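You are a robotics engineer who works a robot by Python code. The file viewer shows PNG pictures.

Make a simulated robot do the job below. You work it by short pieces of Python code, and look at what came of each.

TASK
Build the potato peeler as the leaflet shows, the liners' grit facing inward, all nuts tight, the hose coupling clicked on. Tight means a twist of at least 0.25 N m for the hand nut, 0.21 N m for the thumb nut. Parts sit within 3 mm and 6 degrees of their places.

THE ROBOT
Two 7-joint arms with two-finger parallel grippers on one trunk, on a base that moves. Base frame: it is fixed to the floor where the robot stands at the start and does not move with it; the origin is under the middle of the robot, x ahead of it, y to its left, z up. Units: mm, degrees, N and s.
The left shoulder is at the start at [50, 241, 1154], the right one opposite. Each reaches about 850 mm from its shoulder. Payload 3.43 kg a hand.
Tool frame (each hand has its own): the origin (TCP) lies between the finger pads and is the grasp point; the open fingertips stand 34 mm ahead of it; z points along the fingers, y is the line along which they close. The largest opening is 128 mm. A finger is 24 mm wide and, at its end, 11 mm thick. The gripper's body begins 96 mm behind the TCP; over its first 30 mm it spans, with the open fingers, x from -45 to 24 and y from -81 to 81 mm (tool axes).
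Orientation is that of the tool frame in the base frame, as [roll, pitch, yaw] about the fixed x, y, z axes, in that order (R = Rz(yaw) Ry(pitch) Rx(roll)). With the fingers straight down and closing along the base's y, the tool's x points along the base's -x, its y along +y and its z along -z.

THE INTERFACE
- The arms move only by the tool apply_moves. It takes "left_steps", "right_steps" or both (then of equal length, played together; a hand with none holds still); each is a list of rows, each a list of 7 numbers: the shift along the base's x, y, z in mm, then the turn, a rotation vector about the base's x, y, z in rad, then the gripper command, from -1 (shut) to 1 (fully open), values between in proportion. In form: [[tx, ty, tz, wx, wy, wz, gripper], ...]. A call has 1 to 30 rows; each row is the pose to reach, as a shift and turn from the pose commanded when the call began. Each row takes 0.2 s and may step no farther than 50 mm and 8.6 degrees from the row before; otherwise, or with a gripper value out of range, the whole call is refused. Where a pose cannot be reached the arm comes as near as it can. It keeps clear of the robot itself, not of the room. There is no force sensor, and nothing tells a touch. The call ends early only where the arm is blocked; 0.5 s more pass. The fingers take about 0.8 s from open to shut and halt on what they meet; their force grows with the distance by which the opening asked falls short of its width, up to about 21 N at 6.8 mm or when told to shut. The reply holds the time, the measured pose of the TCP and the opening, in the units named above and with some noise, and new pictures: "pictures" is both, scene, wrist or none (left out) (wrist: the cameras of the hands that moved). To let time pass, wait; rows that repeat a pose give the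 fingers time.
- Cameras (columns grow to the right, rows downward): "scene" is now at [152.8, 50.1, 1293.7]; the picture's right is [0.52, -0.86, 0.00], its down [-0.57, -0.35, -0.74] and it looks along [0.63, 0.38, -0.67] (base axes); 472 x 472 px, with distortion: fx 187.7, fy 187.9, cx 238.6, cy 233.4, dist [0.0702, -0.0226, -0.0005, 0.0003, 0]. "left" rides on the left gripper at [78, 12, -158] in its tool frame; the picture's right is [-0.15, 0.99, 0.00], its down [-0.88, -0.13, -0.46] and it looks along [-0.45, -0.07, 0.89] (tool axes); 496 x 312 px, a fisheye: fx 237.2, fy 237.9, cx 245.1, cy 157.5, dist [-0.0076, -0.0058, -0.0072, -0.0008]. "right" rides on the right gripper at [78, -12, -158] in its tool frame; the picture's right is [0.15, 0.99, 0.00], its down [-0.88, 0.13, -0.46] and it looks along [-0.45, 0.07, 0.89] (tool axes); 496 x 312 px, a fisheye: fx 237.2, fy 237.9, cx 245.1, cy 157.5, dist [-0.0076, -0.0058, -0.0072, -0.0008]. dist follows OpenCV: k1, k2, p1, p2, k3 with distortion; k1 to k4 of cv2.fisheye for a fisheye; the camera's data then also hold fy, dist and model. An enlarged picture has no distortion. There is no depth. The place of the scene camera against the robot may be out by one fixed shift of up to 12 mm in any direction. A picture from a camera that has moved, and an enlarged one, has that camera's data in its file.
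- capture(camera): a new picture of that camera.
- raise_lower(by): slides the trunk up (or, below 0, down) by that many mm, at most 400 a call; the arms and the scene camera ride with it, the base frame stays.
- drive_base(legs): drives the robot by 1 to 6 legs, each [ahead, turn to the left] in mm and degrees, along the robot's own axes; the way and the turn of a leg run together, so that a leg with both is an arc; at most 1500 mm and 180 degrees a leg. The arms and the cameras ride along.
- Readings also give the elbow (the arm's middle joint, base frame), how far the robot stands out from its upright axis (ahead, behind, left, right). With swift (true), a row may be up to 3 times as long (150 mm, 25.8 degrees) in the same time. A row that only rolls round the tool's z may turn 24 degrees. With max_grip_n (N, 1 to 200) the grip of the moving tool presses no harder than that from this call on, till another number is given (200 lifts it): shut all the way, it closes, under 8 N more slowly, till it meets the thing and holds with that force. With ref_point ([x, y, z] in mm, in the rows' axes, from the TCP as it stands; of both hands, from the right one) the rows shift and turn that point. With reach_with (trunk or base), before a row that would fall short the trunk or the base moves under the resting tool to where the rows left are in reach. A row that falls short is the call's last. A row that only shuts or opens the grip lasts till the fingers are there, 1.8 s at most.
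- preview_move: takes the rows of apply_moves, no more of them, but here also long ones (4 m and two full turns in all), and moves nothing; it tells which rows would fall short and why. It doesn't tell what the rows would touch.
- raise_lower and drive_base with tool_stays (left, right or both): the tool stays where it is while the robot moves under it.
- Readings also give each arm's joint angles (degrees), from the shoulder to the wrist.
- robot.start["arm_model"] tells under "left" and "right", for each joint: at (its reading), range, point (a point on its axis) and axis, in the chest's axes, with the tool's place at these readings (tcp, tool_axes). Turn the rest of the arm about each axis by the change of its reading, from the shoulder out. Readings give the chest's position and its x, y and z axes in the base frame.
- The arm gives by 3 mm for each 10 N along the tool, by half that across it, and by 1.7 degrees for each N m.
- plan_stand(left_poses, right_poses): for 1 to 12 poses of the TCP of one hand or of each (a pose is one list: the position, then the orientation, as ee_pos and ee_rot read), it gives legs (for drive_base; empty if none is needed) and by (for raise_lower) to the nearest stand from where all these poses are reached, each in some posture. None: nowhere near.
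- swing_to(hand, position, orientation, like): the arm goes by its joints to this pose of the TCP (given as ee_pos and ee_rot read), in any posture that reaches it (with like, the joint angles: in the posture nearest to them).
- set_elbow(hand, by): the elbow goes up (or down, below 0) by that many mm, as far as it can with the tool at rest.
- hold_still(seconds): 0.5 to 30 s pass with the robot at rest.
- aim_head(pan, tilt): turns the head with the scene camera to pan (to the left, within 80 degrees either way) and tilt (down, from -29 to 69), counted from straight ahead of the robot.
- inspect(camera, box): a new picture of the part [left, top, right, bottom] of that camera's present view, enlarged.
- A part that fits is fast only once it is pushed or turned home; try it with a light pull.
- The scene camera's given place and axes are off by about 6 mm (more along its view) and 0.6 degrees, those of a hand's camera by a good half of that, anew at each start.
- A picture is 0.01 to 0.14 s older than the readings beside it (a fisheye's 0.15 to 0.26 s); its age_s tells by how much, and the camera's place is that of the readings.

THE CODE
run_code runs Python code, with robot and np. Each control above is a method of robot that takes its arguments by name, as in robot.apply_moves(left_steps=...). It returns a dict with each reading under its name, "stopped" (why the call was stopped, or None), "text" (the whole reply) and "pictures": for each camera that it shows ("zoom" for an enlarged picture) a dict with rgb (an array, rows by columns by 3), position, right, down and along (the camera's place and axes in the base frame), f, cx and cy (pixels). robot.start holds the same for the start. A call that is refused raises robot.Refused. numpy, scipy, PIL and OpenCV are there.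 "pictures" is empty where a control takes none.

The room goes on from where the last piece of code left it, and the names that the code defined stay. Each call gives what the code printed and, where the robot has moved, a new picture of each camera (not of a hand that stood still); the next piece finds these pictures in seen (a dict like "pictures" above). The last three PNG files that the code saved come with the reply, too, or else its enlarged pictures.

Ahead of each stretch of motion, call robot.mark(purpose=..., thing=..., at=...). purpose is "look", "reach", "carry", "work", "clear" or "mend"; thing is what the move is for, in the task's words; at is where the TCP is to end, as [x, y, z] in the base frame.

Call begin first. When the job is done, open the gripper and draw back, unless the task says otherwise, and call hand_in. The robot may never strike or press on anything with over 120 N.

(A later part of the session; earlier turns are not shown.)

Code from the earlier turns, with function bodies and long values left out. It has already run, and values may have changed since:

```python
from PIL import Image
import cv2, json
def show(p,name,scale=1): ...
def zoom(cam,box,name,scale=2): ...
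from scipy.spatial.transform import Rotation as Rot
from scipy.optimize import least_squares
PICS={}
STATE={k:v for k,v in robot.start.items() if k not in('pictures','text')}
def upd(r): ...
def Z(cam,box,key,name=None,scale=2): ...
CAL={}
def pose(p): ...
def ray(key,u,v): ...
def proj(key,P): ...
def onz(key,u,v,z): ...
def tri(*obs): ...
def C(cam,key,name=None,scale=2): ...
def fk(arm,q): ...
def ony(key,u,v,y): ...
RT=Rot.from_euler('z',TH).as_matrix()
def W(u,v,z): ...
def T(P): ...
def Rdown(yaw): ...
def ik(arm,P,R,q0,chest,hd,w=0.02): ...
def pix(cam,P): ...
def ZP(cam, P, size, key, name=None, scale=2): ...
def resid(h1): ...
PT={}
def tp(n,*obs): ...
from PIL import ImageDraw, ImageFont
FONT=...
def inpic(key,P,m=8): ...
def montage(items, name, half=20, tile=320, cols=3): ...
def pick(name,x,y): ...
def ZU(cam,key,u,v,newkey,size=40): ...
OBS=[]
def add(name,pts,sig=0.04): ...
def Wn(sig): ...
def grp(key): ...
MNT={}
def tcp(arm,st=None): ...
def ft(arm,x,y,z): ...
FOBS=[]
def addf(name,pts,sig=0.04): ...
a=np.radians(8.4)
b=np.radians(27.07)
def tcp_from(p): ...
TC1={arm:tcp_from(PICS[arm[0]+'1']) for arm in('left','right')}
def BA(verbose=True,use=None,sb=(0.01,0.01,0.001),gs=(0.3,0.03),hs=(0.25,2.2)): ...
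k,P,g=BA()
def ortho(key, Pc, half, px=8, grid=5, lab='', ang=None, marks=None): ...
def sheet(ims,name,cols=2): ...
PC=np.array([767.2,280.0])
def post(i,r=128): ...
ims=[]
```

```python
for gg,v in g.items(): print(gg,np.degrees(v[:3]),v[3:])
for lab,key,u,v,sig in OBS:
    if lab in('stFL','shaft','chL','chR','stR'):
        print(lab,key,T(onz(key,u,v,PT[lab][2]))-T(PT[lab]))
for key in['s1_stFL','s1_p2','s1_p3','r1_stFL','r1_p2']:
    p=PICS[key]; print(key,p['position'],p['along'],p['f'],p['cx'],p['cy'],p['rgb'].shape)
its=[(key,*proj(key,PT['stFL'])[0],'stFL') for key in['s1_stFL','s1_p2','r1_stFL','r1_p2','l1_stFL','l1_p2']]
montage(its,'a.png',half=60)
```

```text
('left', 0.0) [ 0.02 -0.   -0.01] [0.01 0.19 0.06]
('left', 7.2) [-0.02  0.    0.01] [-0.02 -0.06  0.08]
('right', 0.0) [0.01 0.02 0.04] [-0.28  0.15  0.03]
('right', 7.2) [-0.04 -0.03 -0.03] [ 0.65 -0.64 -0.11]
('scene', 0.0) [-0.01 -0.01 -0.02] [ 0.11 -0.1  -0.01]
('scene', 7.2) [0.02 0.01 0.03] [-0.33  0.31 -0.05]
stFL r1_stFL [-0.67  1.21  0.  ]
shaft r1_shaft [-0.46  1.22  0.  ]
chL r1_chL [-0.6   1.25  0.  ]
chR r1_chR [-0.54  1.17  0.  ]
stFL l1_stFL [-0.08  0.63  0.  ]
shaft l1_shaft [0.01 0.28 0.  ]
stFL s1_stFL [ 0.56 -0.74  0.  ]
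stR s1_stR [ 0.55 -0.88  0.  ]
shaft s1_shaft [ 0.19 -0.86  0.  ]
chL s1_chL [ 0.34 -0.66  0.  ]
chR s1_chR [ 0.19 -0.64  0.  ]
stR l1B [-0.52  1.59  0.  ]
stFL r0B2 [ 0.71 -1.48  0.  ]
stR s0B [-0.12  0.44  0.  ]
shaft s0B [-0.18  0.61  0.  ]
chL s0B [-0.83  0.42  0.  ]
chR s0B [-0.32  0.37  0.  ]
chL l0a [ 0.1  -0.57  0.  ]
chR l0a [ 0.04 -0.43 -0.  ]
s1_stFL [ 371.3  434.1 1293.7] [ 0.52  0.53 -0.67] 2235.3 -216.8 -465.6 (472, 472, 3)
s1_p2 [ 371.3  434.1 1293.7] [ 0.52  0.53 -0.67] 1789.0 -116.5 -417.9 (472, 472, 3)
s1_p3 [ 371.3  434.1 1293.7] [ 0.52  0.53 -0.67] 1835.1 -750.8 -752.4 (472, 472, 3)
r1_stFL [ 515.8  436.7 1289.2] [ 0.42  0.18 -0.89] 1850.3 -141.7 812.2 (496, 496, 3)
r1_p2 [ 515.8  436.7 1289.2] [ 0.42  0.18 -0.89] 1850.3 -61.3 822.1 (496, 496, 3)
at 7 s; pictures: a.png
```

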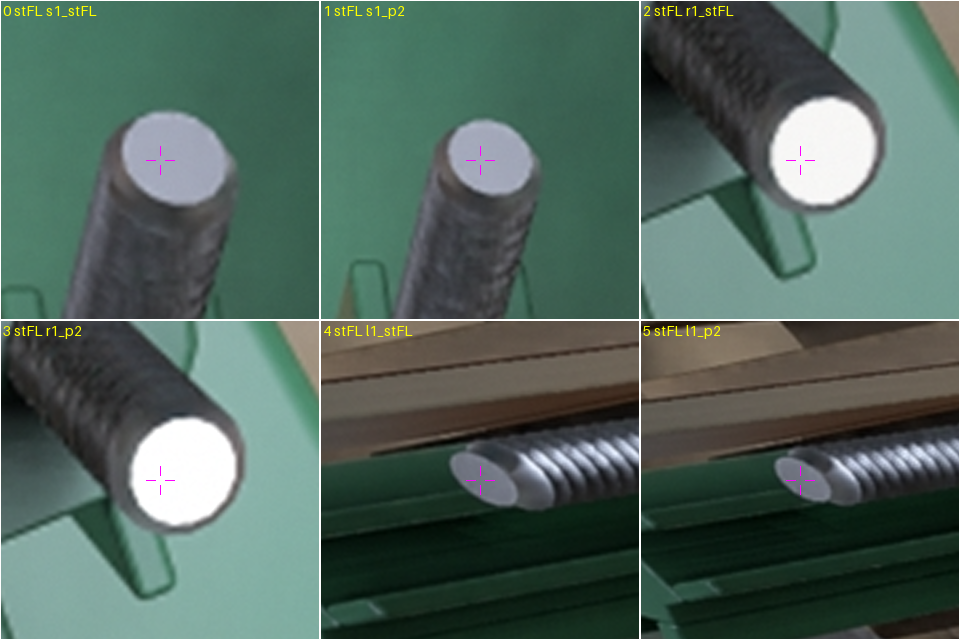

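```python
k3,P3,g3=BA(2,gs=(0.05,0.005),hs=(0.5,5))
k4,P4,g4=BA(2,gs=(0.05,0.005),hs=(0.5,5),sb=(8,8,.5))
k5,P5,g5=BA(2,gs=(0.7,0.1),hs=(0.5,5))
for gg,v in g5.items(): print(gg,np.degrees(v[:3]),v[3:])
for PP in(P3,P4,P5): print([T(PP[n]).round(1).tolist() for n in('shaft','stFL','nutL')])
```

```text
cost 115.7 n 53 base [-0.  0.] 0.0 finger [-0.17  0.96  0.  ]
left [0.24 0.17 0.06] [-0.8  -0.27  7.22] sd [0.16 0.05 0.03] [0.22 0.61 0.72]
right [ 0.12 -0.83 -0.18] [-0.71 -1.39 -5.64] sd [0.14 0.08 0.05] [0.33 0.57 0.79]
scene [ 0.56  0.39 -0.65] [ -0.04   0.43 -19.93] sd [0.11 0.08 0.09] [0.67 0.84 0.62]
worst [('stFL', 'r0B2', 4.4), ('stFL', 'r1_stFL', 2.9), ('spacer', 'r0B2', 2.3), ('stFL', 's1_stFL', 2.3), ('nutM', 'r0B2', 2.1), ('lug1', 'r0B2', 2.0)] fing [0.5  0.37 0.47 0.82 3.19 0.87 1.85 1.39 1.26 0.66 0.63 1.89 2.01 1.5 ]
cost 111.2 n 53 base [-0.88  1.46] -0.06 finger [-0.17  0.92 -0.  ]
left [0.07 0.11 0.07] [-0.58 -0.87  7.28] sd [0.18 0.06 0.04] [0.26 0.69 0.74]
right [ 0.03 -0.85 -0.15] [-0.61 -1.72 -5.58] sd [0.14 0.08 0.05] [0.33 0.59 0.82]
scene [ 0.66  0.48 -0.7 ] [ -0.65   0.99 -19.77] sd [0.12 0.1  0.1 ] [0.76 0.89 0.64]
worst [('stFL', 'r0B2', 3.7), ('stFL', 'r1_stFL', 2.4), ('stFL', 's1_stFL', 2.1), ('spacer', 'r0B2', 2.1), ('nutM', 'r0B2', 2.1), ('lug1', 'r0B2', 1.9)] fing [0.61 0.32 0.36 0.89 2.83 0.78 1.72 1.22 1.15 0.3  0.93 2.09 2.32 2.  ]
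cost 33.7 n 53 base [-0.  0.] 0.0 finger [-0.24  0.67  0.  ]
left [0.43 0.19 0.05] [-0.89  0.32  8.25] sd [0.23 0.12 0.06] [0.47 0.82 0.88]
right [ 0.42 -0.52 -0.  ] [-1.92 -0.39 -4.55] sd [0.22 0.14 0.07] [0.56 0.85 0.95]
scene [ 0.46  0.26 -0.6 ] [  1.45  -0.06 -19.64] sd [0.16 0.13 0.11] [1.02 1.1  0.74]
worst [('stFL', 'r0B2', 0.7), ('blue', 'l0b', 0.7), ('chL', 's0B', 0.6), ('stR', 'l1B', 0.6), ('lug2', 'l0b', 0.6), ('spacer', 'r1_spacer', 0.6)] fing [0.44 0.37 0.32 0.63 1.96 1.03 1.02 0.7  0.32 0.54 0.5  0.99 0.58 0.7 ]
('left', 0.0) [ 0.07  0.   -0.05] [-0.03  0.25  0.18]
('left', 7.2) [-0.04  0.01  0.01] [-0.03 -0.07  0.14]
('right', 0.0) [-0.01  0.04  0.06] [-0.35  0.2   0.03]
('right', 7.2) [-0.08 -0.06 -0.01] [ 0.84 -0.58 -0.24]
('scene', 0.0) [-0.01 -0.01 -0.01] [ 0.18 -0.11  0.03]
('scene', 7.2) [0.04 0.01 0.04] [-0.54  0.27 -0.14]
[[767.4, 280.0, 906.2], [655.7, 344.0, 999.8], [833.0, 774.1, 775.0]]
[[767.4, 280.1, 907.0], [655.7, 344.0, 1000.1], [833.6, 773.6, 775.5]]
[[767.3, 280.1, 905.4], [656.0, 343.8, 999.2], [831.7, 773.8, 775.6]]
at 7 s; pictures: none, as the robot has not moved
```

```python
CAL.update(k5); PT.update(P5); GO=dict(g5)
_pose0=pose
def pose(p):
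    c,R=_pose0(p)
    g=GO.get((p.get('cam'),round(p['state']['t'],2))) if 'state' in p and CAL else None
    if g is not None: c=c+g[3:]; R=Rot.from_rotvec(g[:3]).as_matrix()@R
    return c,R
ZT=764
SEG0=[(618,511),(611,776),(730,741),(783,521)]
for i,s in enumerate(SEG0):
    ZP('left',W(*s,ZT+8),80,f'l1_seg{i}'); ZP('scene',W(*s,ZT+8),60,f's1_seg{i}'); ZP('right',W(*s,ZT+8),60,f'r1_seg{i}')
ZP('left',W(606,648,ZT+10),50,'l1_white'); ZP('scene',W(606,648,ZT+10),40,'s1_white')
ZP('left',W(990,690,ZT+10),130,'l1_ring'); ZP('scene',W(990,690,ZT+10),75,'s1_ring')
Z('right',[50,15,170,145],'r1_rack'); Z('right',[60,10,140,80],'r1_rackF'); Z('right',[75,70,155,150],'r1_rackB')
Z('scene',[370,310,472,412],'s1_rackB'); Z('scene',[370,370,472,472],'s1_rackF')
old={c:dict(PICS[c[0]+'1']) for c in('left','right')}
robot.mark(purpose='look',thing='parts on the table',at=[589,467,1131])
r=upd(robot.aim_head(pan=-3,tilt=56)); print(r['text'])
for c in('left','right'):
    p=C(c,c[0]+'2'); print(c,p['position']-old[c]['position'],np.degrees(np.cross(old[c]['along'],p['along'])))
Z('right',[165,45,315,195],'r2B')
a=cv2.cvtColor(PICS['r1B']['rgb'],cv2.COLOR_RGB2GRAY).astype('f4'); b=cv2.cvtColor(PICS['r2B']['rgb'],cv2.COLOR_RGB2GRAY).astype('f4')
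print(cv2.phaseCorrelate(a[50:400,60:420],b[50:400,60:420]),PICS['r2B']['f'])
C('scene','s2','a.png')
```

```text
t: 8.6
left_ee_pos: [526.6, 881.8, 1066.2]
left_ee_rot: [180.0, 0.0, -165.8]
left_width: 127.8
left_joint angles: [-20.4, 117.8, 25.8, 94.9, 116.1, -90.5, 16.1]
left_elbow: [225.3, 873.3, 1290.1]
right_ee_pos: [589.7, 466.3, 1130.7]
right_ee_rot: [179.9, 0.1, -165.7]
right_width: 128.1
right_joint angles: [118.5, 7.5, -84.0, 87.0, -61.8, 100.2, -96.4]
right_elbow: [612.9, 174.5, 1303.4]
trunk travel left (down, up): [-325.0, 76.0]
robot x, y, heading: [236.7, 346.8, 14.7]
stands out: [458.0, 280.0, 579.0, 317.0]
chest position: [236.6, 347.3, 1154.9]
chest axes: [[0.969, 0.247, 0.0], [-0.247, 0.969, 0.0], [0.0, 0.0, 1.0]]
head pan, tilt: [-3.0, 56.0]
left [ 1.3 -1.1  1.1] [ 0.14 -0.06  0.07]
right [ 1.8  0.4 -0.4] [-0.05  0.05 -0.01]
((-2.2537394595972273, 0.7815035355234841), 0.899744834428952) 694.8
at 9 s; pictures: scene, a.png
```

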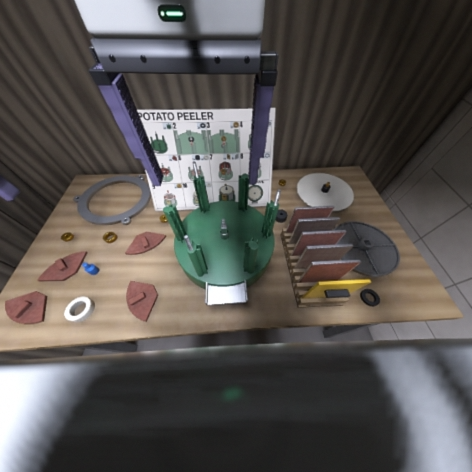

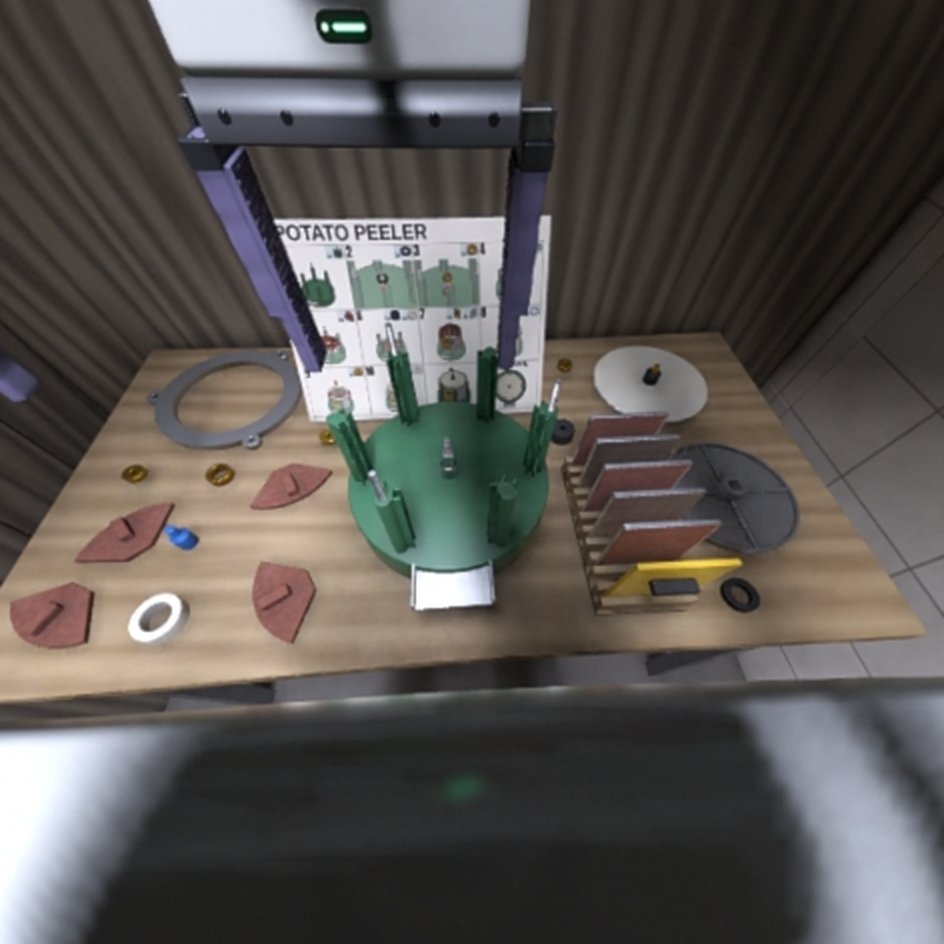

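```python
SCN='scene2'
def Z(cam,box,key,name=None,scale=2):
    r=robot.inspect(camera=cam,box=[float(b) for b in box]); p=dict(r['pictures']['zoom']); p['cam']=SCN if cam=='scene' else cam; p['scale']=scale; p['state']=dict(STATE)
    PICS[key]=p
    if name: show(p,name,scale)
    return p
def C(cam,key,name=None,scale=2):
    r=robot.capture(camera=cam); p=dict(r['pictures'][cam]); p['cam']=SCN if cam=='scene' else cam; p['scale']=scale; p['state']=dict(STATE); PICS[key]=p
    if name: show(p,name,scale)
    return p
CAL['scene2']=CAL['scene'].copy(); PICS['s2']['cam']='scene2'
PT['seal']=onz('s2',741,595,ZT+7); PT['hnut']=onz('s2',563,429,ZT+25); PT['lug3']=onz('s2',282,355,772); PT['hub']=onz('s2',735,484,ZT+28)
def LM(cam,tag,labs,name,half=60,size=40,cols=4,tile=260):
    its=[]
    for l in labs:
        l,h=(l,half) if isinstance(l,str) else l
        key=f'{tag}_{l}'; ZP(cam,PT[l],size,key); its.append((key,*proj(key,PT[l])[0],l,h))
    montage(its,name,cols=cols,tile=tile)
LM('scene','s2',['stFL','stR','stB','shaft','nutM','nutR','nutL','blue','lug1','lug2','lug3','nip','chL','chR',('seal',150),('hnut',100)],'a.png')
LM('right','r2',['stFL','shaft','nutM','nutL','blue','chL','chR',('spacer',90),('seal',150)],'b.png',cols=3,tile=300)
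LM('left','l2',['stFL','shaft','stB','nutL','blue','lug1','lug2','nip',('hnut',90)],'c.png',cols=3,tile=300)
```

```text
at 9 s; pictures: a.png, b.png, c.png
```

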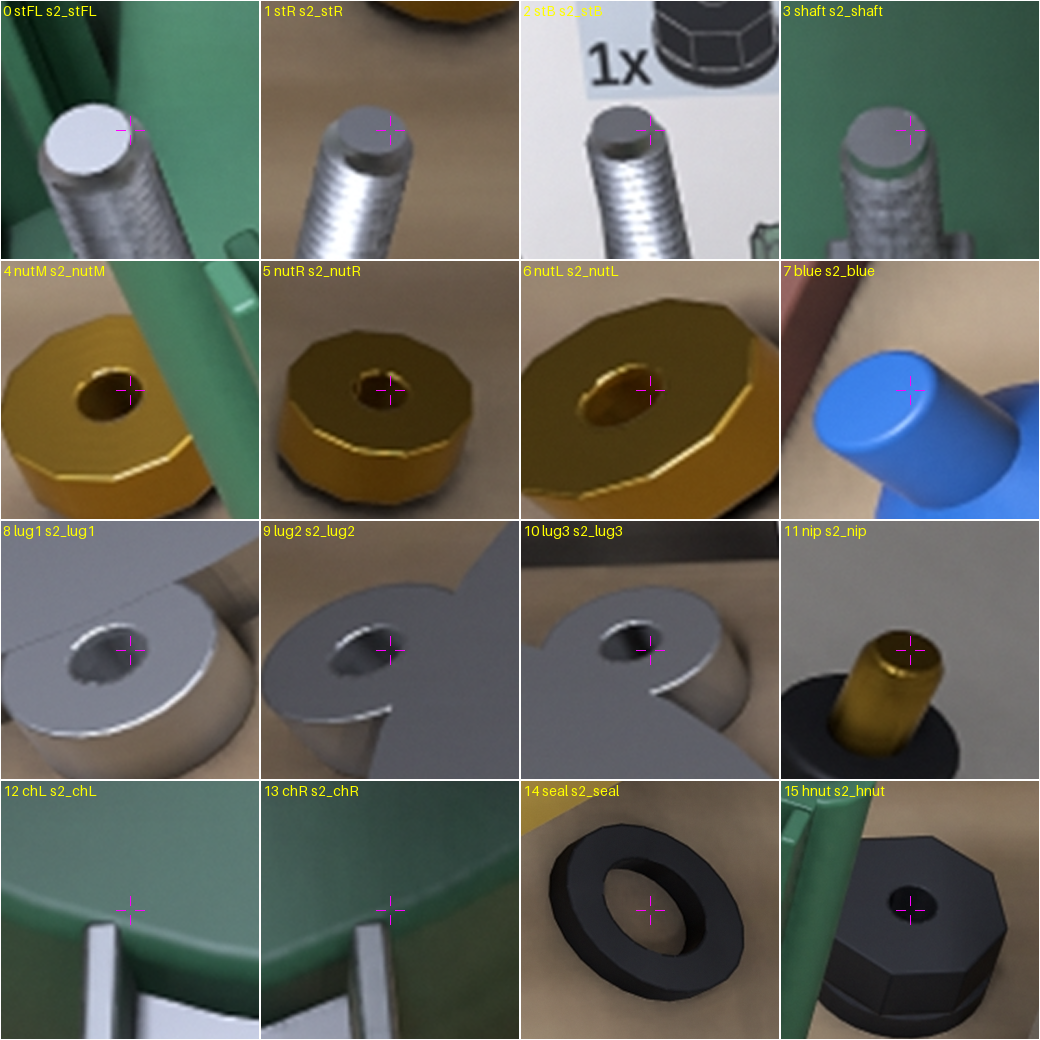

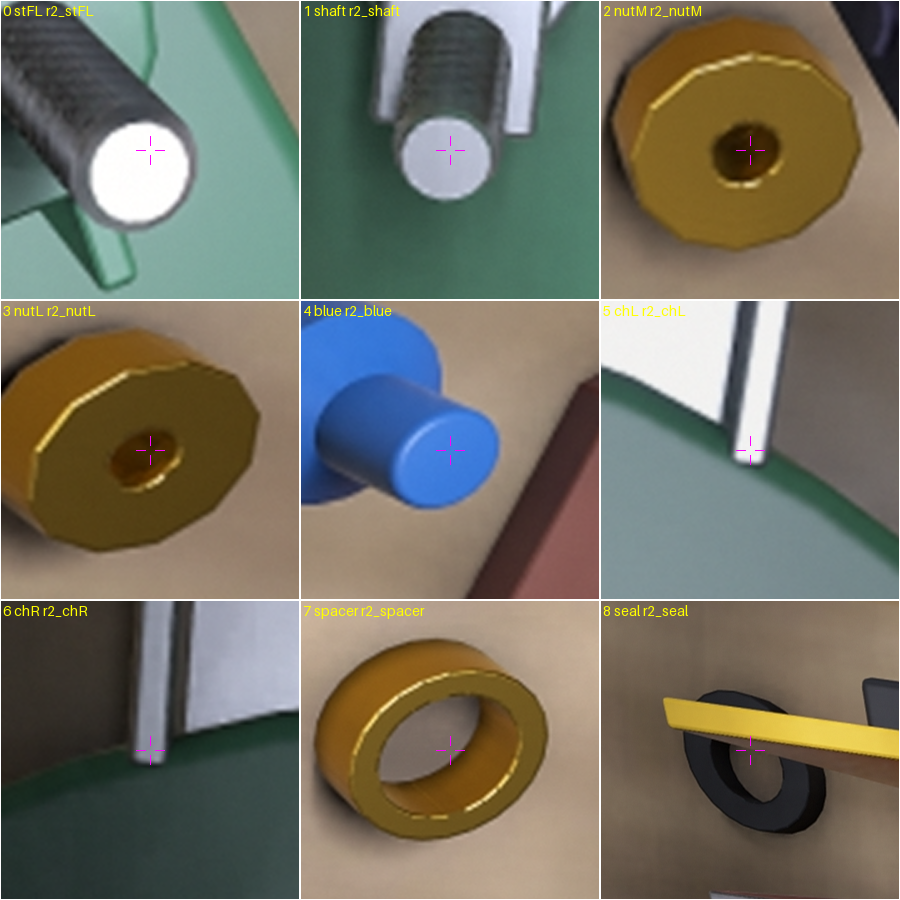

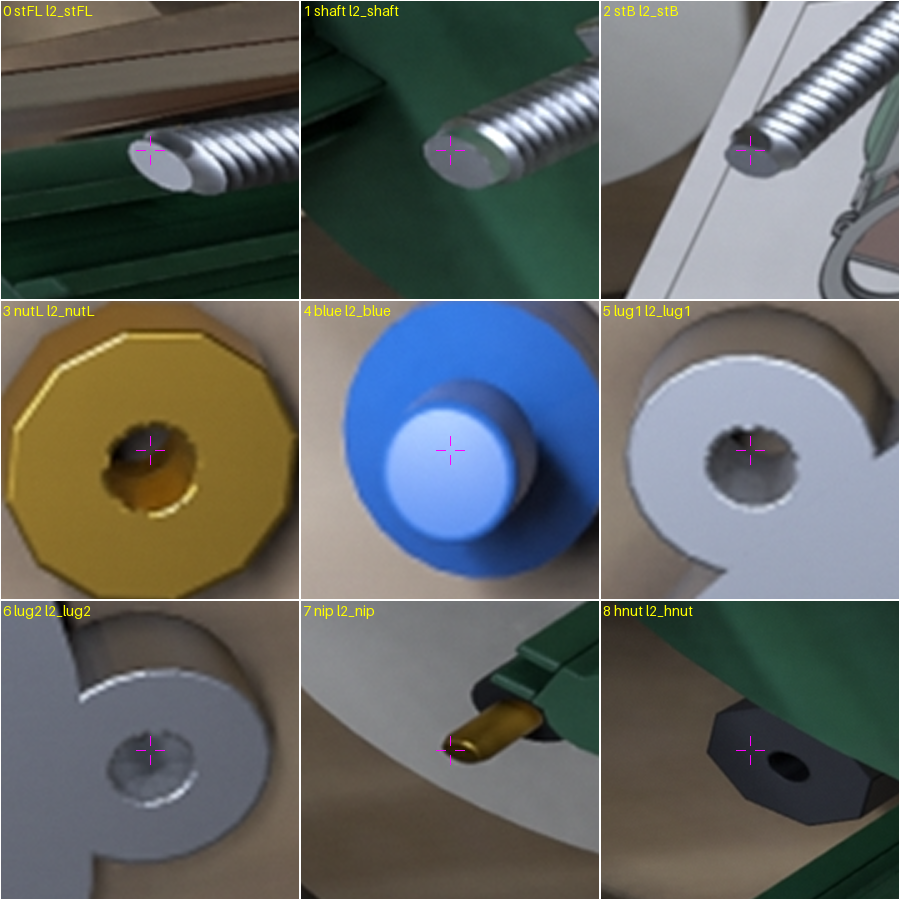

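```python
add('a.png',[(88,139),(369,128),(624,126),(887,135),(109,395),(381,390),(618,395),(876,397),(107,655),(368,650),(631,642),(908,651),(101,925),(369,924),(654,906),(913,903)])
add('b.png',[(139,172),(445,158),(747,155),(145,459),(445,459),(749,462),(150,762),(448,755)])
add('c.png',[(160,165),(458,162),(750,159),(151,468),(450,475),(751,467),(151,768),(461,750),(789,766)])
OBS.append(('seal','r0a',335,376,.1)); OBS.append(('seal','s0R',263,378,.15)); OBS.append(('seal','s0disc',299,866,.06))
def runBA(v=1):
    global GO
    GO={}
    k,P,g=BA(v,gs=(0.8,0.08),hs=(0.4,5)); CAL.update(k); PT.update(P); GO=dict(g)
runBA()
ZP('scene',W(*PC,865),50,'s2_sh'); ZP('right',W(*PC,865),50,'r2_sh')
def circ(c,r,z,n=48): a=np.linspace(0,2*np.pi,n+1); return np.stack([c[0]+r*np.cos(a),c[1]+r*np.sin(a),np.full_like(a,z)],1)
def overlay(key,lines,name=None,crop=None,scale=2,col=(255,0,255)):
    # lines in the table frame
    p=PICS[key]; im=Image.fromarray(p['rgb']); im=im.resize((im.width*scale,im.height*scale),Image.LANCZOS); d=ImageDraw.Draw(im)
    for L in lines:
        uv=(proj(p,np.array(L)@RT.T)+.5)/p['scale']*scale-.5; d.line([tuple(x) for x in uv],fill=col,width=1)
    if crop: im=im.crop(crop)
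    if name: im.save(name)
    return im
show(PICS['l1_sh'],'a.png',2); show(PICS['s2_sh'],'b.png',2); show(PICS['r2_sh'],'c.png',2)
```

```text
cost 52.5 n 88 base [0. 0.] -0.0 finger [-0.26  0.62  0.03]
left [0.45 0.17 0.06] [-0.84  0.37  8.43] sd [0.19 0.1  0.05] [0.4  0.68 0.85]
right [ 0.39 -0.53 -0.01] [-1.86 -0.5  -4.39] sd [0.18 0.11 0.06] [0.46 0.69 0.91]
scene [ 0.44  0.21 -0.57] [  1.88  -0.19 -19.37] sd [0.14 0.11 0.1 ] [0.91 0.97 0.71]
scene2 [ 0.45  0.14 -0.55] [  4.55  -1.01 -16.22] sd [0.19 0.12 0.1 ] [1.04 1.3  1.29]
worst [('nip', 'l2_nip', 0.9), ('blue', 'l0b', 0.8), ('stFL', 'r1_stFL', 0.8), ('stR', 'l1B', 0.8), ('stFL', 'r2_stFL', 0.7), ('seal', 's0disc', 0.7)] fing [0.58 0.31 0.22 0.78 2.   1.06 1.04 0.64 0.49 0.41 0.64 0.93 0.61 0.64]
blue [515.26 823.3  804.2 ] [714.25 658.16 804.2 ] [0.95 0.63 1.18]
chL [523.73 483.07 828.98] [632.64 327.75 828.98] [0.89 0.56 1.28]
chR [549.27 390.51 828.86] [632.85 231.74 828.86] [0.92 0.57 1.29]
hnut [830.51 311.04 779.85] [883.15  80.86 779.85] [1.57 0.99 1.96]
lug1 [697.47 830.8  771.7 ] [891.97 617.31 771.7 ] [1.24 0.75 1.39]
lug2 [ 753.17 1045.4   771.75] [1002.33  809.61  771.75] [1.62 1.3  1.77]
nip [992.53 156.36 807.93] [ 998.61 -111.09  807.93] [1.81 1.14 2.25]
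nutL [598.64 966.18 775.39] [832.37 773.97 775.39] [1.16 0.92 1.44]
nutM [732.48 708.89 774.06] [893.58 490.48 774.06] [1.46 1.19 2.06]
nutR [1008.15  320.17  773.8 ] [1056.9   42.8  773.8] [2.47 0.97 2.58]
seal [598.83  56.46 765.58] [ 592.5  -103.56  765.58] [1.47 0.9  1.88]
shaft [666.74 472.6  904.87] [767.82 279.92 904.87] [0.8  0.54 1.21]
spacer [625.62 843.07 773.1 ] [825.91 648.11 773.1 ] [1.14 0.79 1.35]
stB [756.17 563.73 998.86] [878.12 344.22 998.86] [0.77 0.56 1.27]
stFL [542.69 504.73 998.92] [656.64 343.64 998.92] [0.57 0.46 0.97]
stR [700.45 349.28 999.02] [767.79 152.07 999.02] [0.9  0.57 1.31]
at 9 s; pictures: a.png, b.png, c.png
```

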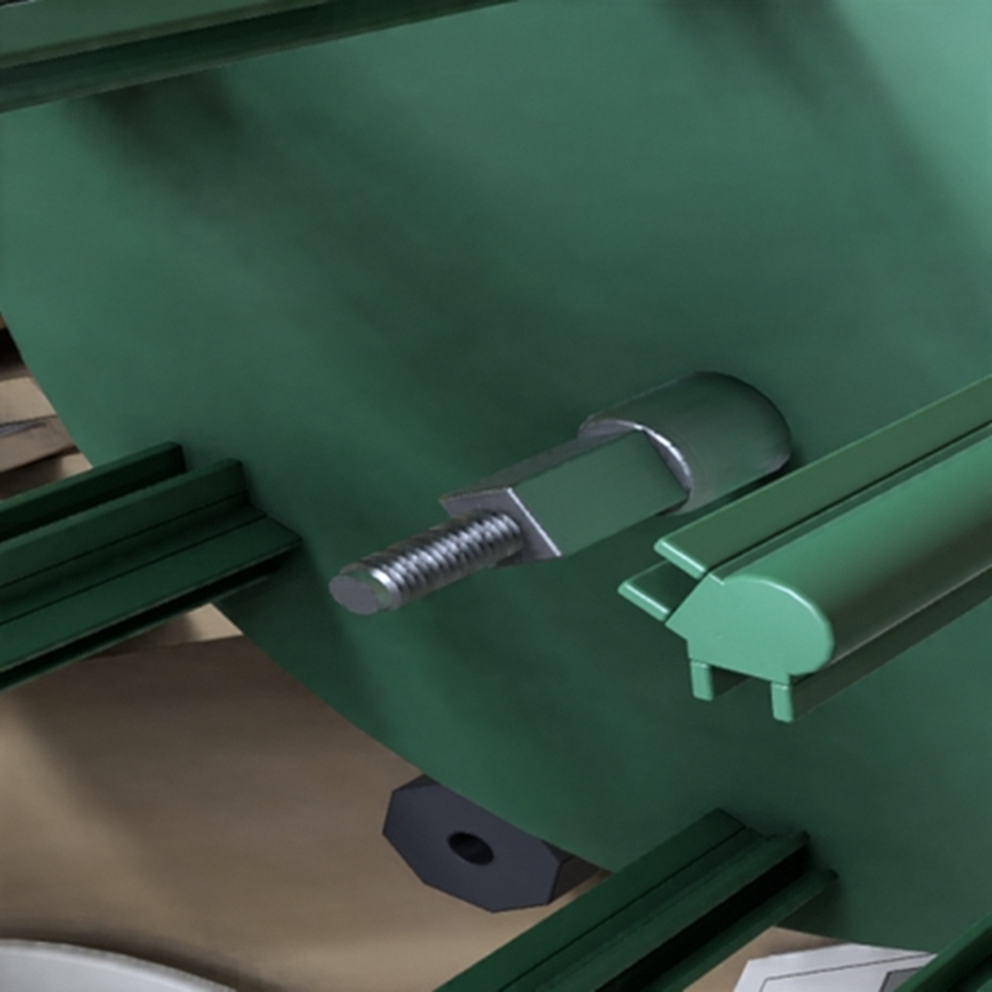

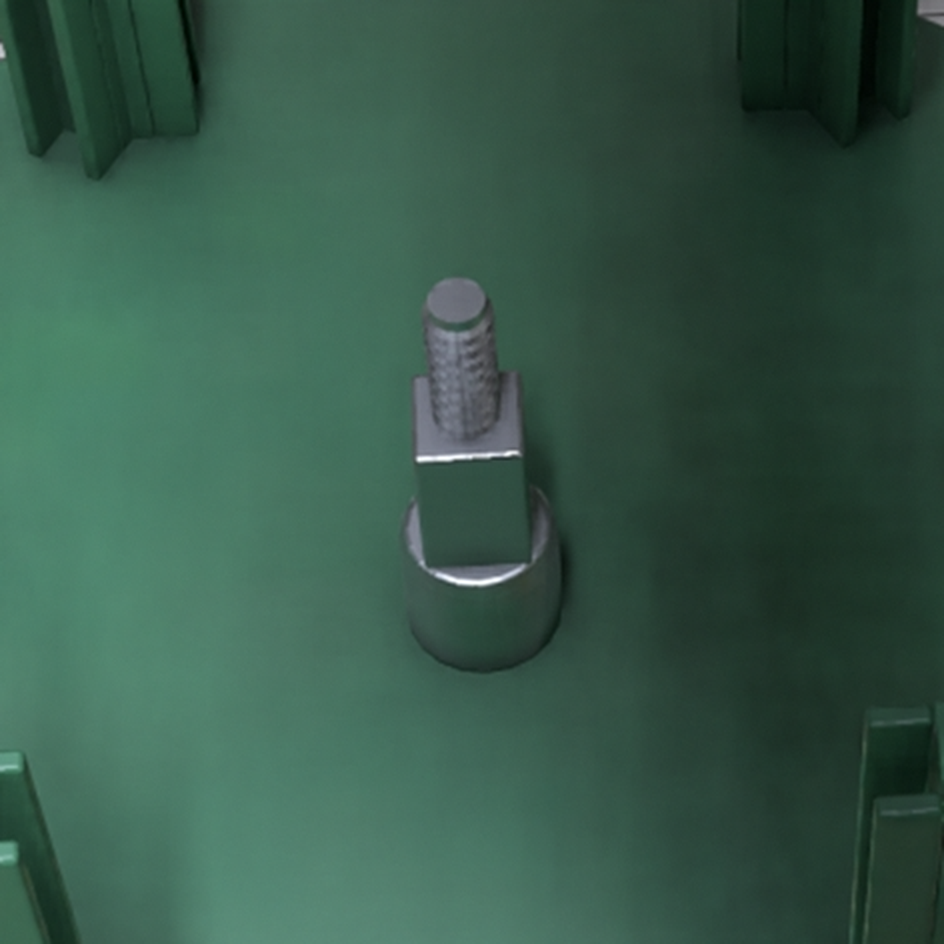

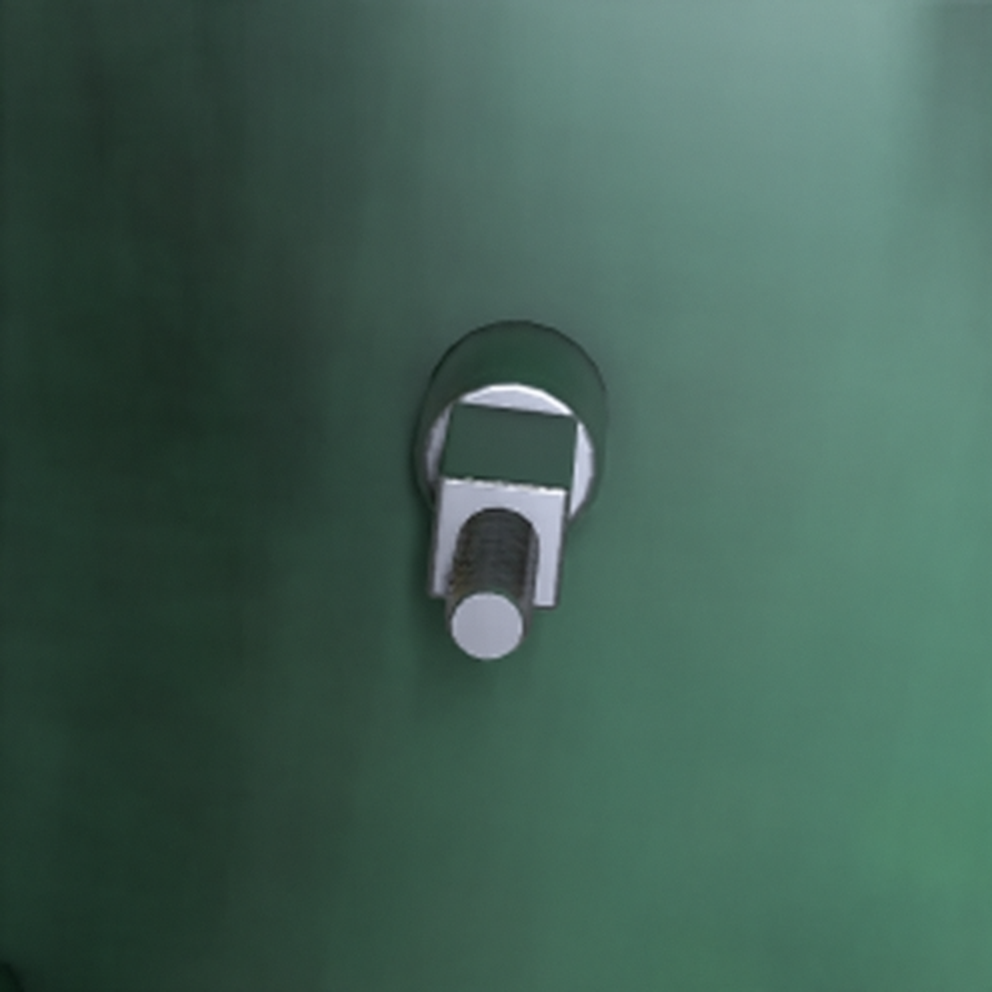

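```python
def tt(n,*obs):
    P,e=tri(*obs); print(n,T(P),e); return T(P)
tt('sq top FL',('l1_sh',514,488),('s2_sh',416,461),('r2_sh',571,489))
tt('sq top FR',('l1_sh',440,497),('s2_sh',523,456),('r2_sh',438,478))
tt('sq top BL',('l1_sh',561,558),('s2_sh',412,377),('r2_sh',557,609))
tt('sq bot FL',('l1_sh',640,430),('s2_sh',425,567),('r2_sh',578,416))
tt('sq bot FR',('s2_sh',531,563),('r2_sh',455,403))
tt('round bot front',('s2_sh',484,671),('r2_sh',520,320))
tt('rib foot BR',('l1_sh',722,808),('s2_sh',742,110))
# door-slot ribs on FR post, top corners
ims=[]
for i in(3,2,0,5):
    ZP('scene',W(*post(i,120),957),40,f's2_p{i}')
    ZP('right',W(*post(i,120),957),45,f'r2_p{i}')
PC=np.array([767.6,280.0])
ims=[ortho(k_,[*post(i,120),957],22,10,lab=f'p{i}') for i in(3,2) for k_ in(f'r2_p{i}',f's2_p{i}')]
sheet(ims,'a.png')
ZP('scene',PT['seal'],40,'s2_seal');ZP('scene',PT['hnut'],40,'s2_hnut')
sheet([ortho('s2_seal',T(PT['seal']),28,8),ortho('r0a',T(PT['seal']),28,8),ortho('l1_spacer',T(PT['spacer']),28,8),ortho('s1_spacer',T(PT['spacer']),28,8)],'b.png')
sheet([ortho('l1_white',[607,650,779],35,7),ortho('s1_white',[607,650,779],35,7),ortho('s2_hnut',T(PT['hnut']),35,7),ortho('l2_nutL',T(PT['nutL']),35,7)],'c.png')
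```

```text
sq top FL [760.32 287.55 878.06] [0.3, 0.2, 0.3]
sq top FR [760.36 272.13 878.03] [0.3, 0.1, 0.3]
sq top BL [775.11 287.75 878.76] [0.4, 0.3, 0.1]
sq bot FL [759.85 287.8  852.33] [0.4, 0.2, 0.2]
sq bot FR [760.46 272.34 850.82] [0.1, 0.1]
round bot front [755.   279.77 830.58] [0.7, 0.7]
rib foot BR [852.38 235.47 843.62] [1.3, 1.3]
at 9 s; pictures: a.png, b.png, c.png
```

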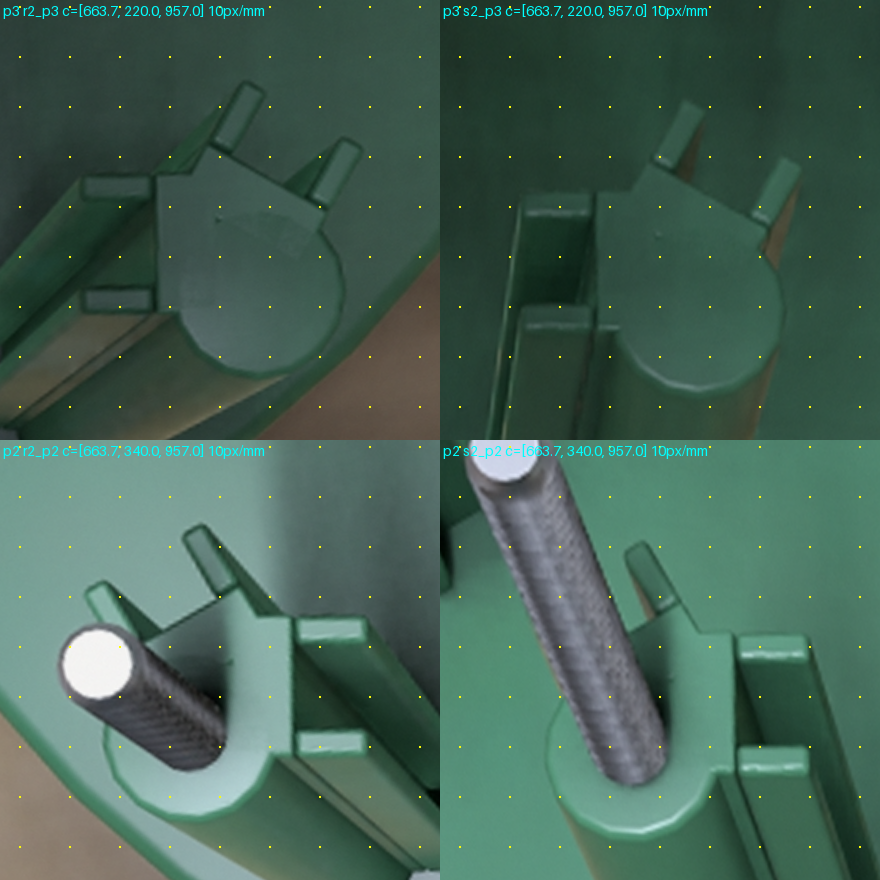

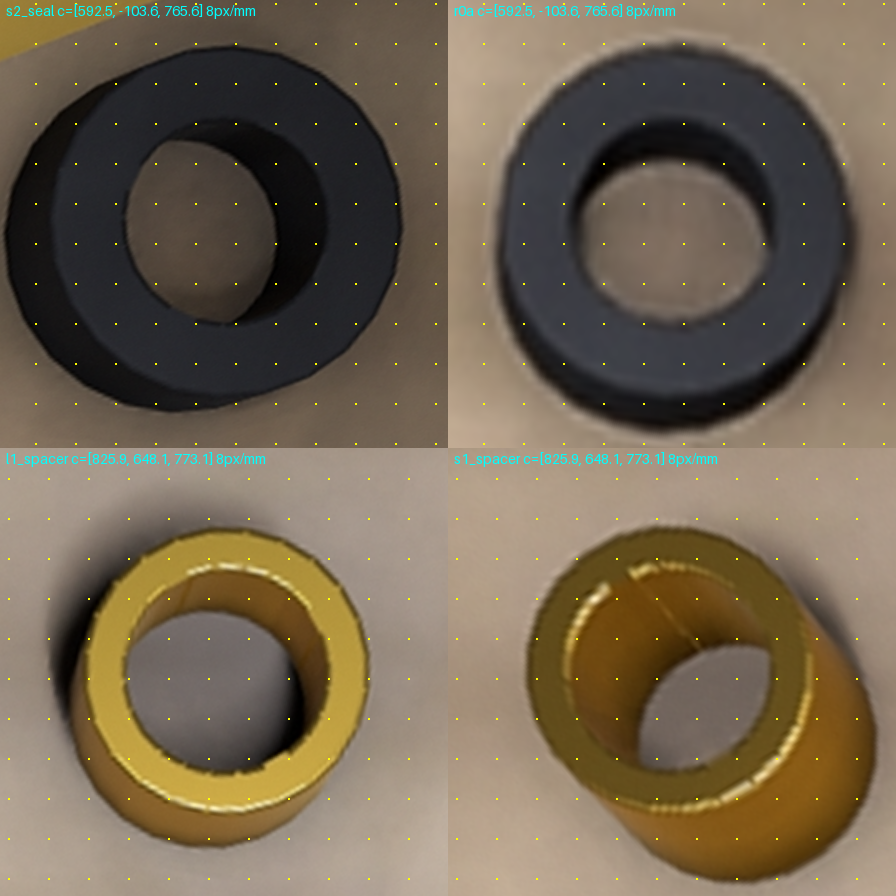

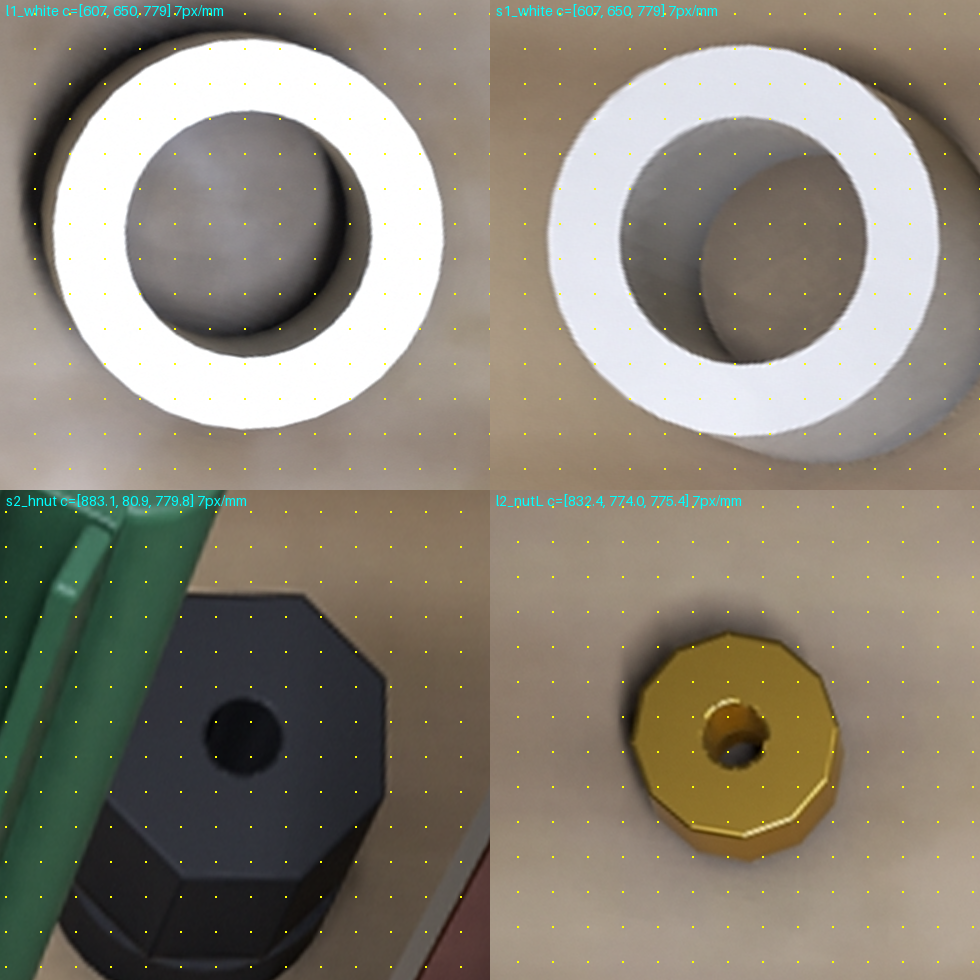

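```python
ZT=759.5
Z('scene',[290,250,385,320],'s2_rackF','a.png'); Z('scene',[280,195,370,285],'s2_rackB','b.png')
Z('right',[75,10,175,110],'r2_rack','c.png')
Z('scene',[335,212,405,282],'s2_disc')
```

```text
at 9 s; pictures: a.png, b.png, c.png
```

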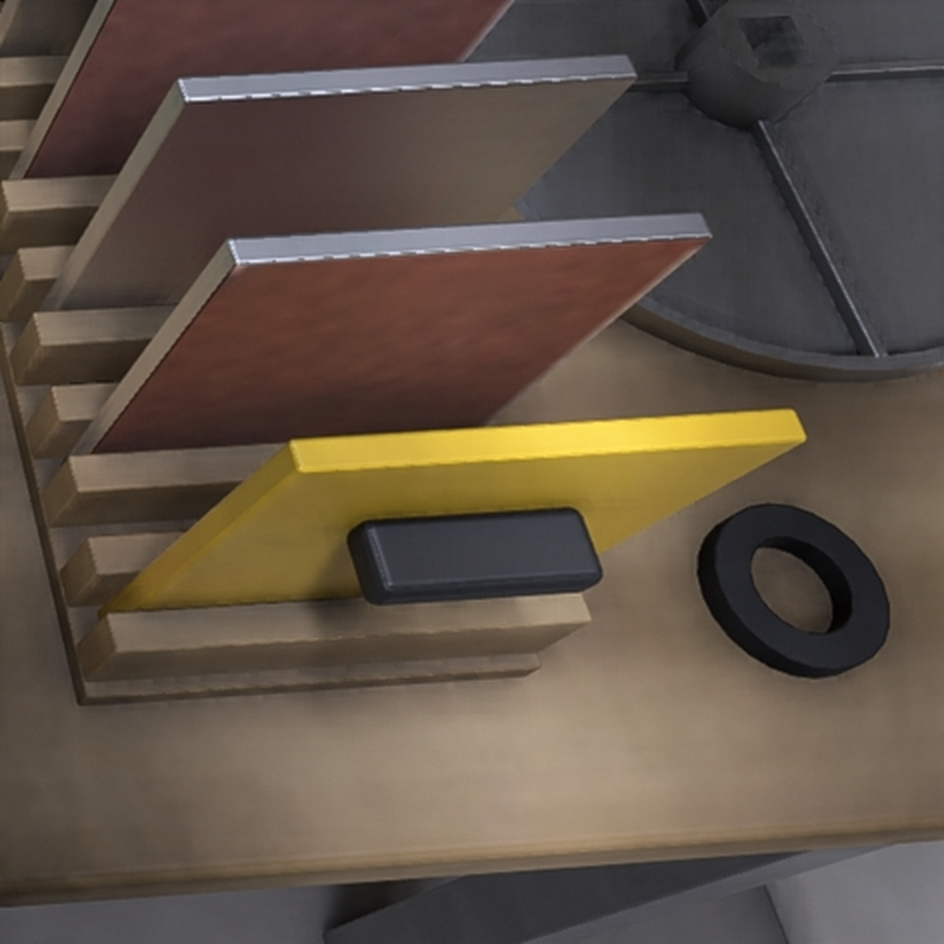

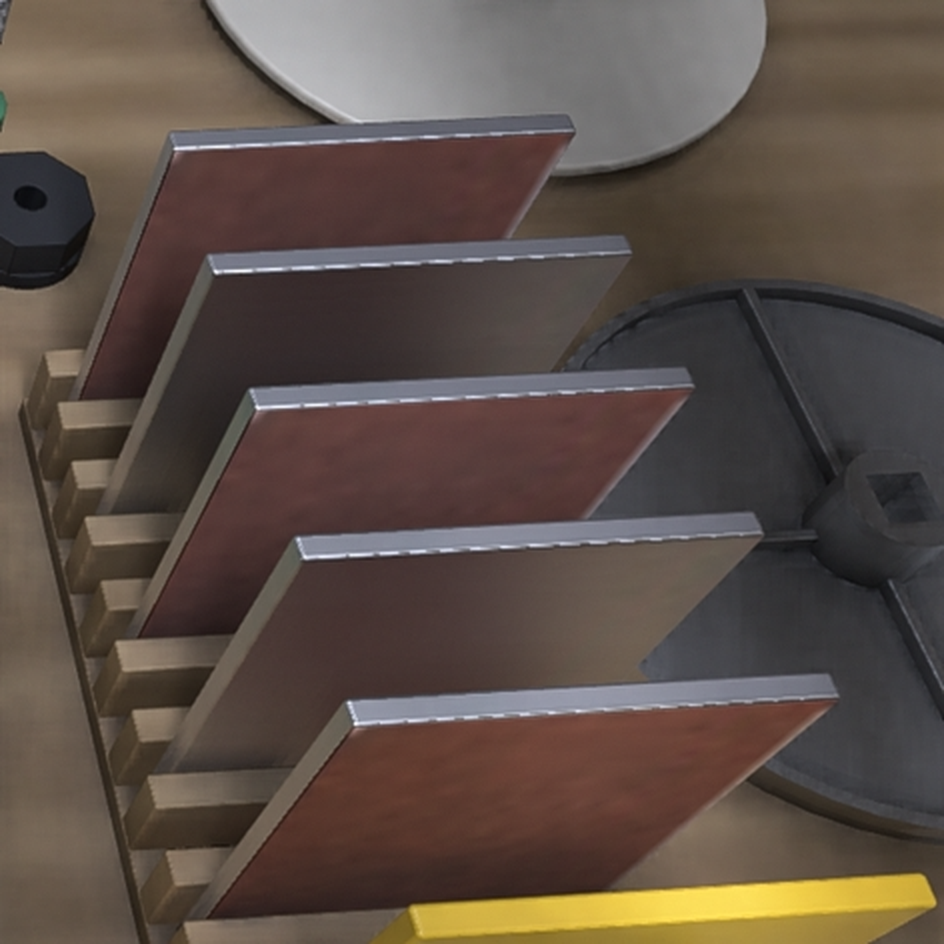

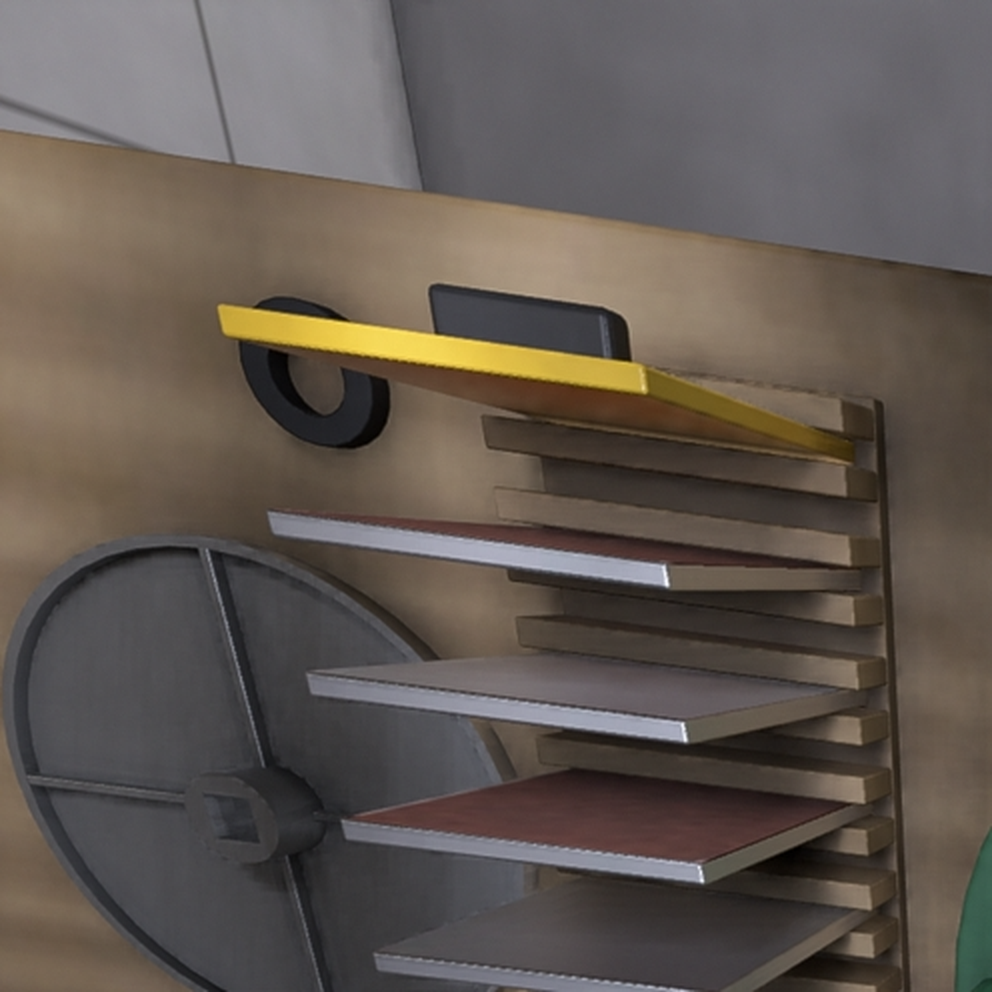

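```python
tt('door FL',('s2_rackF',297,472),('r2_rack',643,364)); tt('door FR',('s2_rackF',806,439),('r2_rack',218,304))
tt('door BL',('s2_rackF',289,440),('r2_rack',645,393)); tt('door BR',('s2_rackF',794,409),('r2_rack',225,336))
tt('l1 FL',('s2_rackF',237,266),('r2_rack',666,563)); tt('l1 FR',('s2_rackF',711,237),('r2_rack',269,511)); tt('l1 BL',('s2_rackF',229,240),('r2_rack',667,588))
tt('l2 FL',('s2_rackB',302,562),('r2_rack',684,721)); tt('l2 FR',('s2_rackB',762,534),('r2_rack',306,672))
tt('l3 FL',('s2_rackB',256,409),('r2_rack',702,864)); tt('l3 FR',('s2_rackB',694,387),('r2_rack',341,818))
tt('l4 FR',('s2_rackB',632,253),('r2_rack',373,953))
tt('rack corner',('s2_rackF',86,697),('r2_rack',876,398))
tt('bar corner',('s2_rackF',117,651),('r2_rack',840,397))
tt('hub hole',('s2_rackB',868,475),('r2_rack',258,844)); tt('hub hole',('s2_rackB',888,523),('r2_rack',245,796))
tt('disc rib end',('s2_rackF',879,355),('r2_rack',203,549))
for n,uv in(('l4FL',(213,274)),('l5FL',(174,151)),('l5FR',(576,133))): print(n,T(onz('s2_rackB',*uv,888)))
ortho('s2_disc',[741,-153,785],110,4,grid=10).save('a.png')
ortho('r2_rack',[741,-153,785],110,4,grid=10).save('b.png')
```

```text
door FL [584.66  87.27 908.75] [0.4, 0.4]
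door FR [585.11 -17.26 908.86] [0.1, 0.1]
door BL [590.99  87.27 909.48] [0.4, 0.4]
door BR [591.75 -18.33 907.81] [0.0, 0.0]
l1 FL [629.88  86.39 907.68] [0.1, 0.1]
l1 FR [630.6  -17.84 907.58] [0.1, 0.1]
l1 BL [636.    86.19 907.79] [0.3, 0.3]
l2 FL [670.14  86.36 907.14] [0.4, 0.4]
l2 FR [670.15 -16.72 909.09] [0.2, 0.2]
l3 FL [710.13  87.   908.28] [0.0, 0.0]
l3 FR [709.78 -16.47 909.36] [0.2, 0.2]
l4 FR [750.53 -17.21 908.39] [0.2, 0.2]
rack corner [575.    95.45 770.07] [0.1, 0.1]
bar corner [578.35  95.15 801.21] [0.1, 0.1]
hub hole [ 755.16 -146.14  788.02] [0.2, 0.2]
hub hole [ 735.59 -140.85  793.6 ] [0.6, 0.6]
disc rib end [ 652.96 -151.58  770.9 ] [0.5, 0.5]
l4FL [765.33  77.94 888.  ]
l5FL [807.2   78.22 888.  ]
l5FR [807.54 -31.98 888.  ]
at 9 s; pictures: a.png, b.png
```

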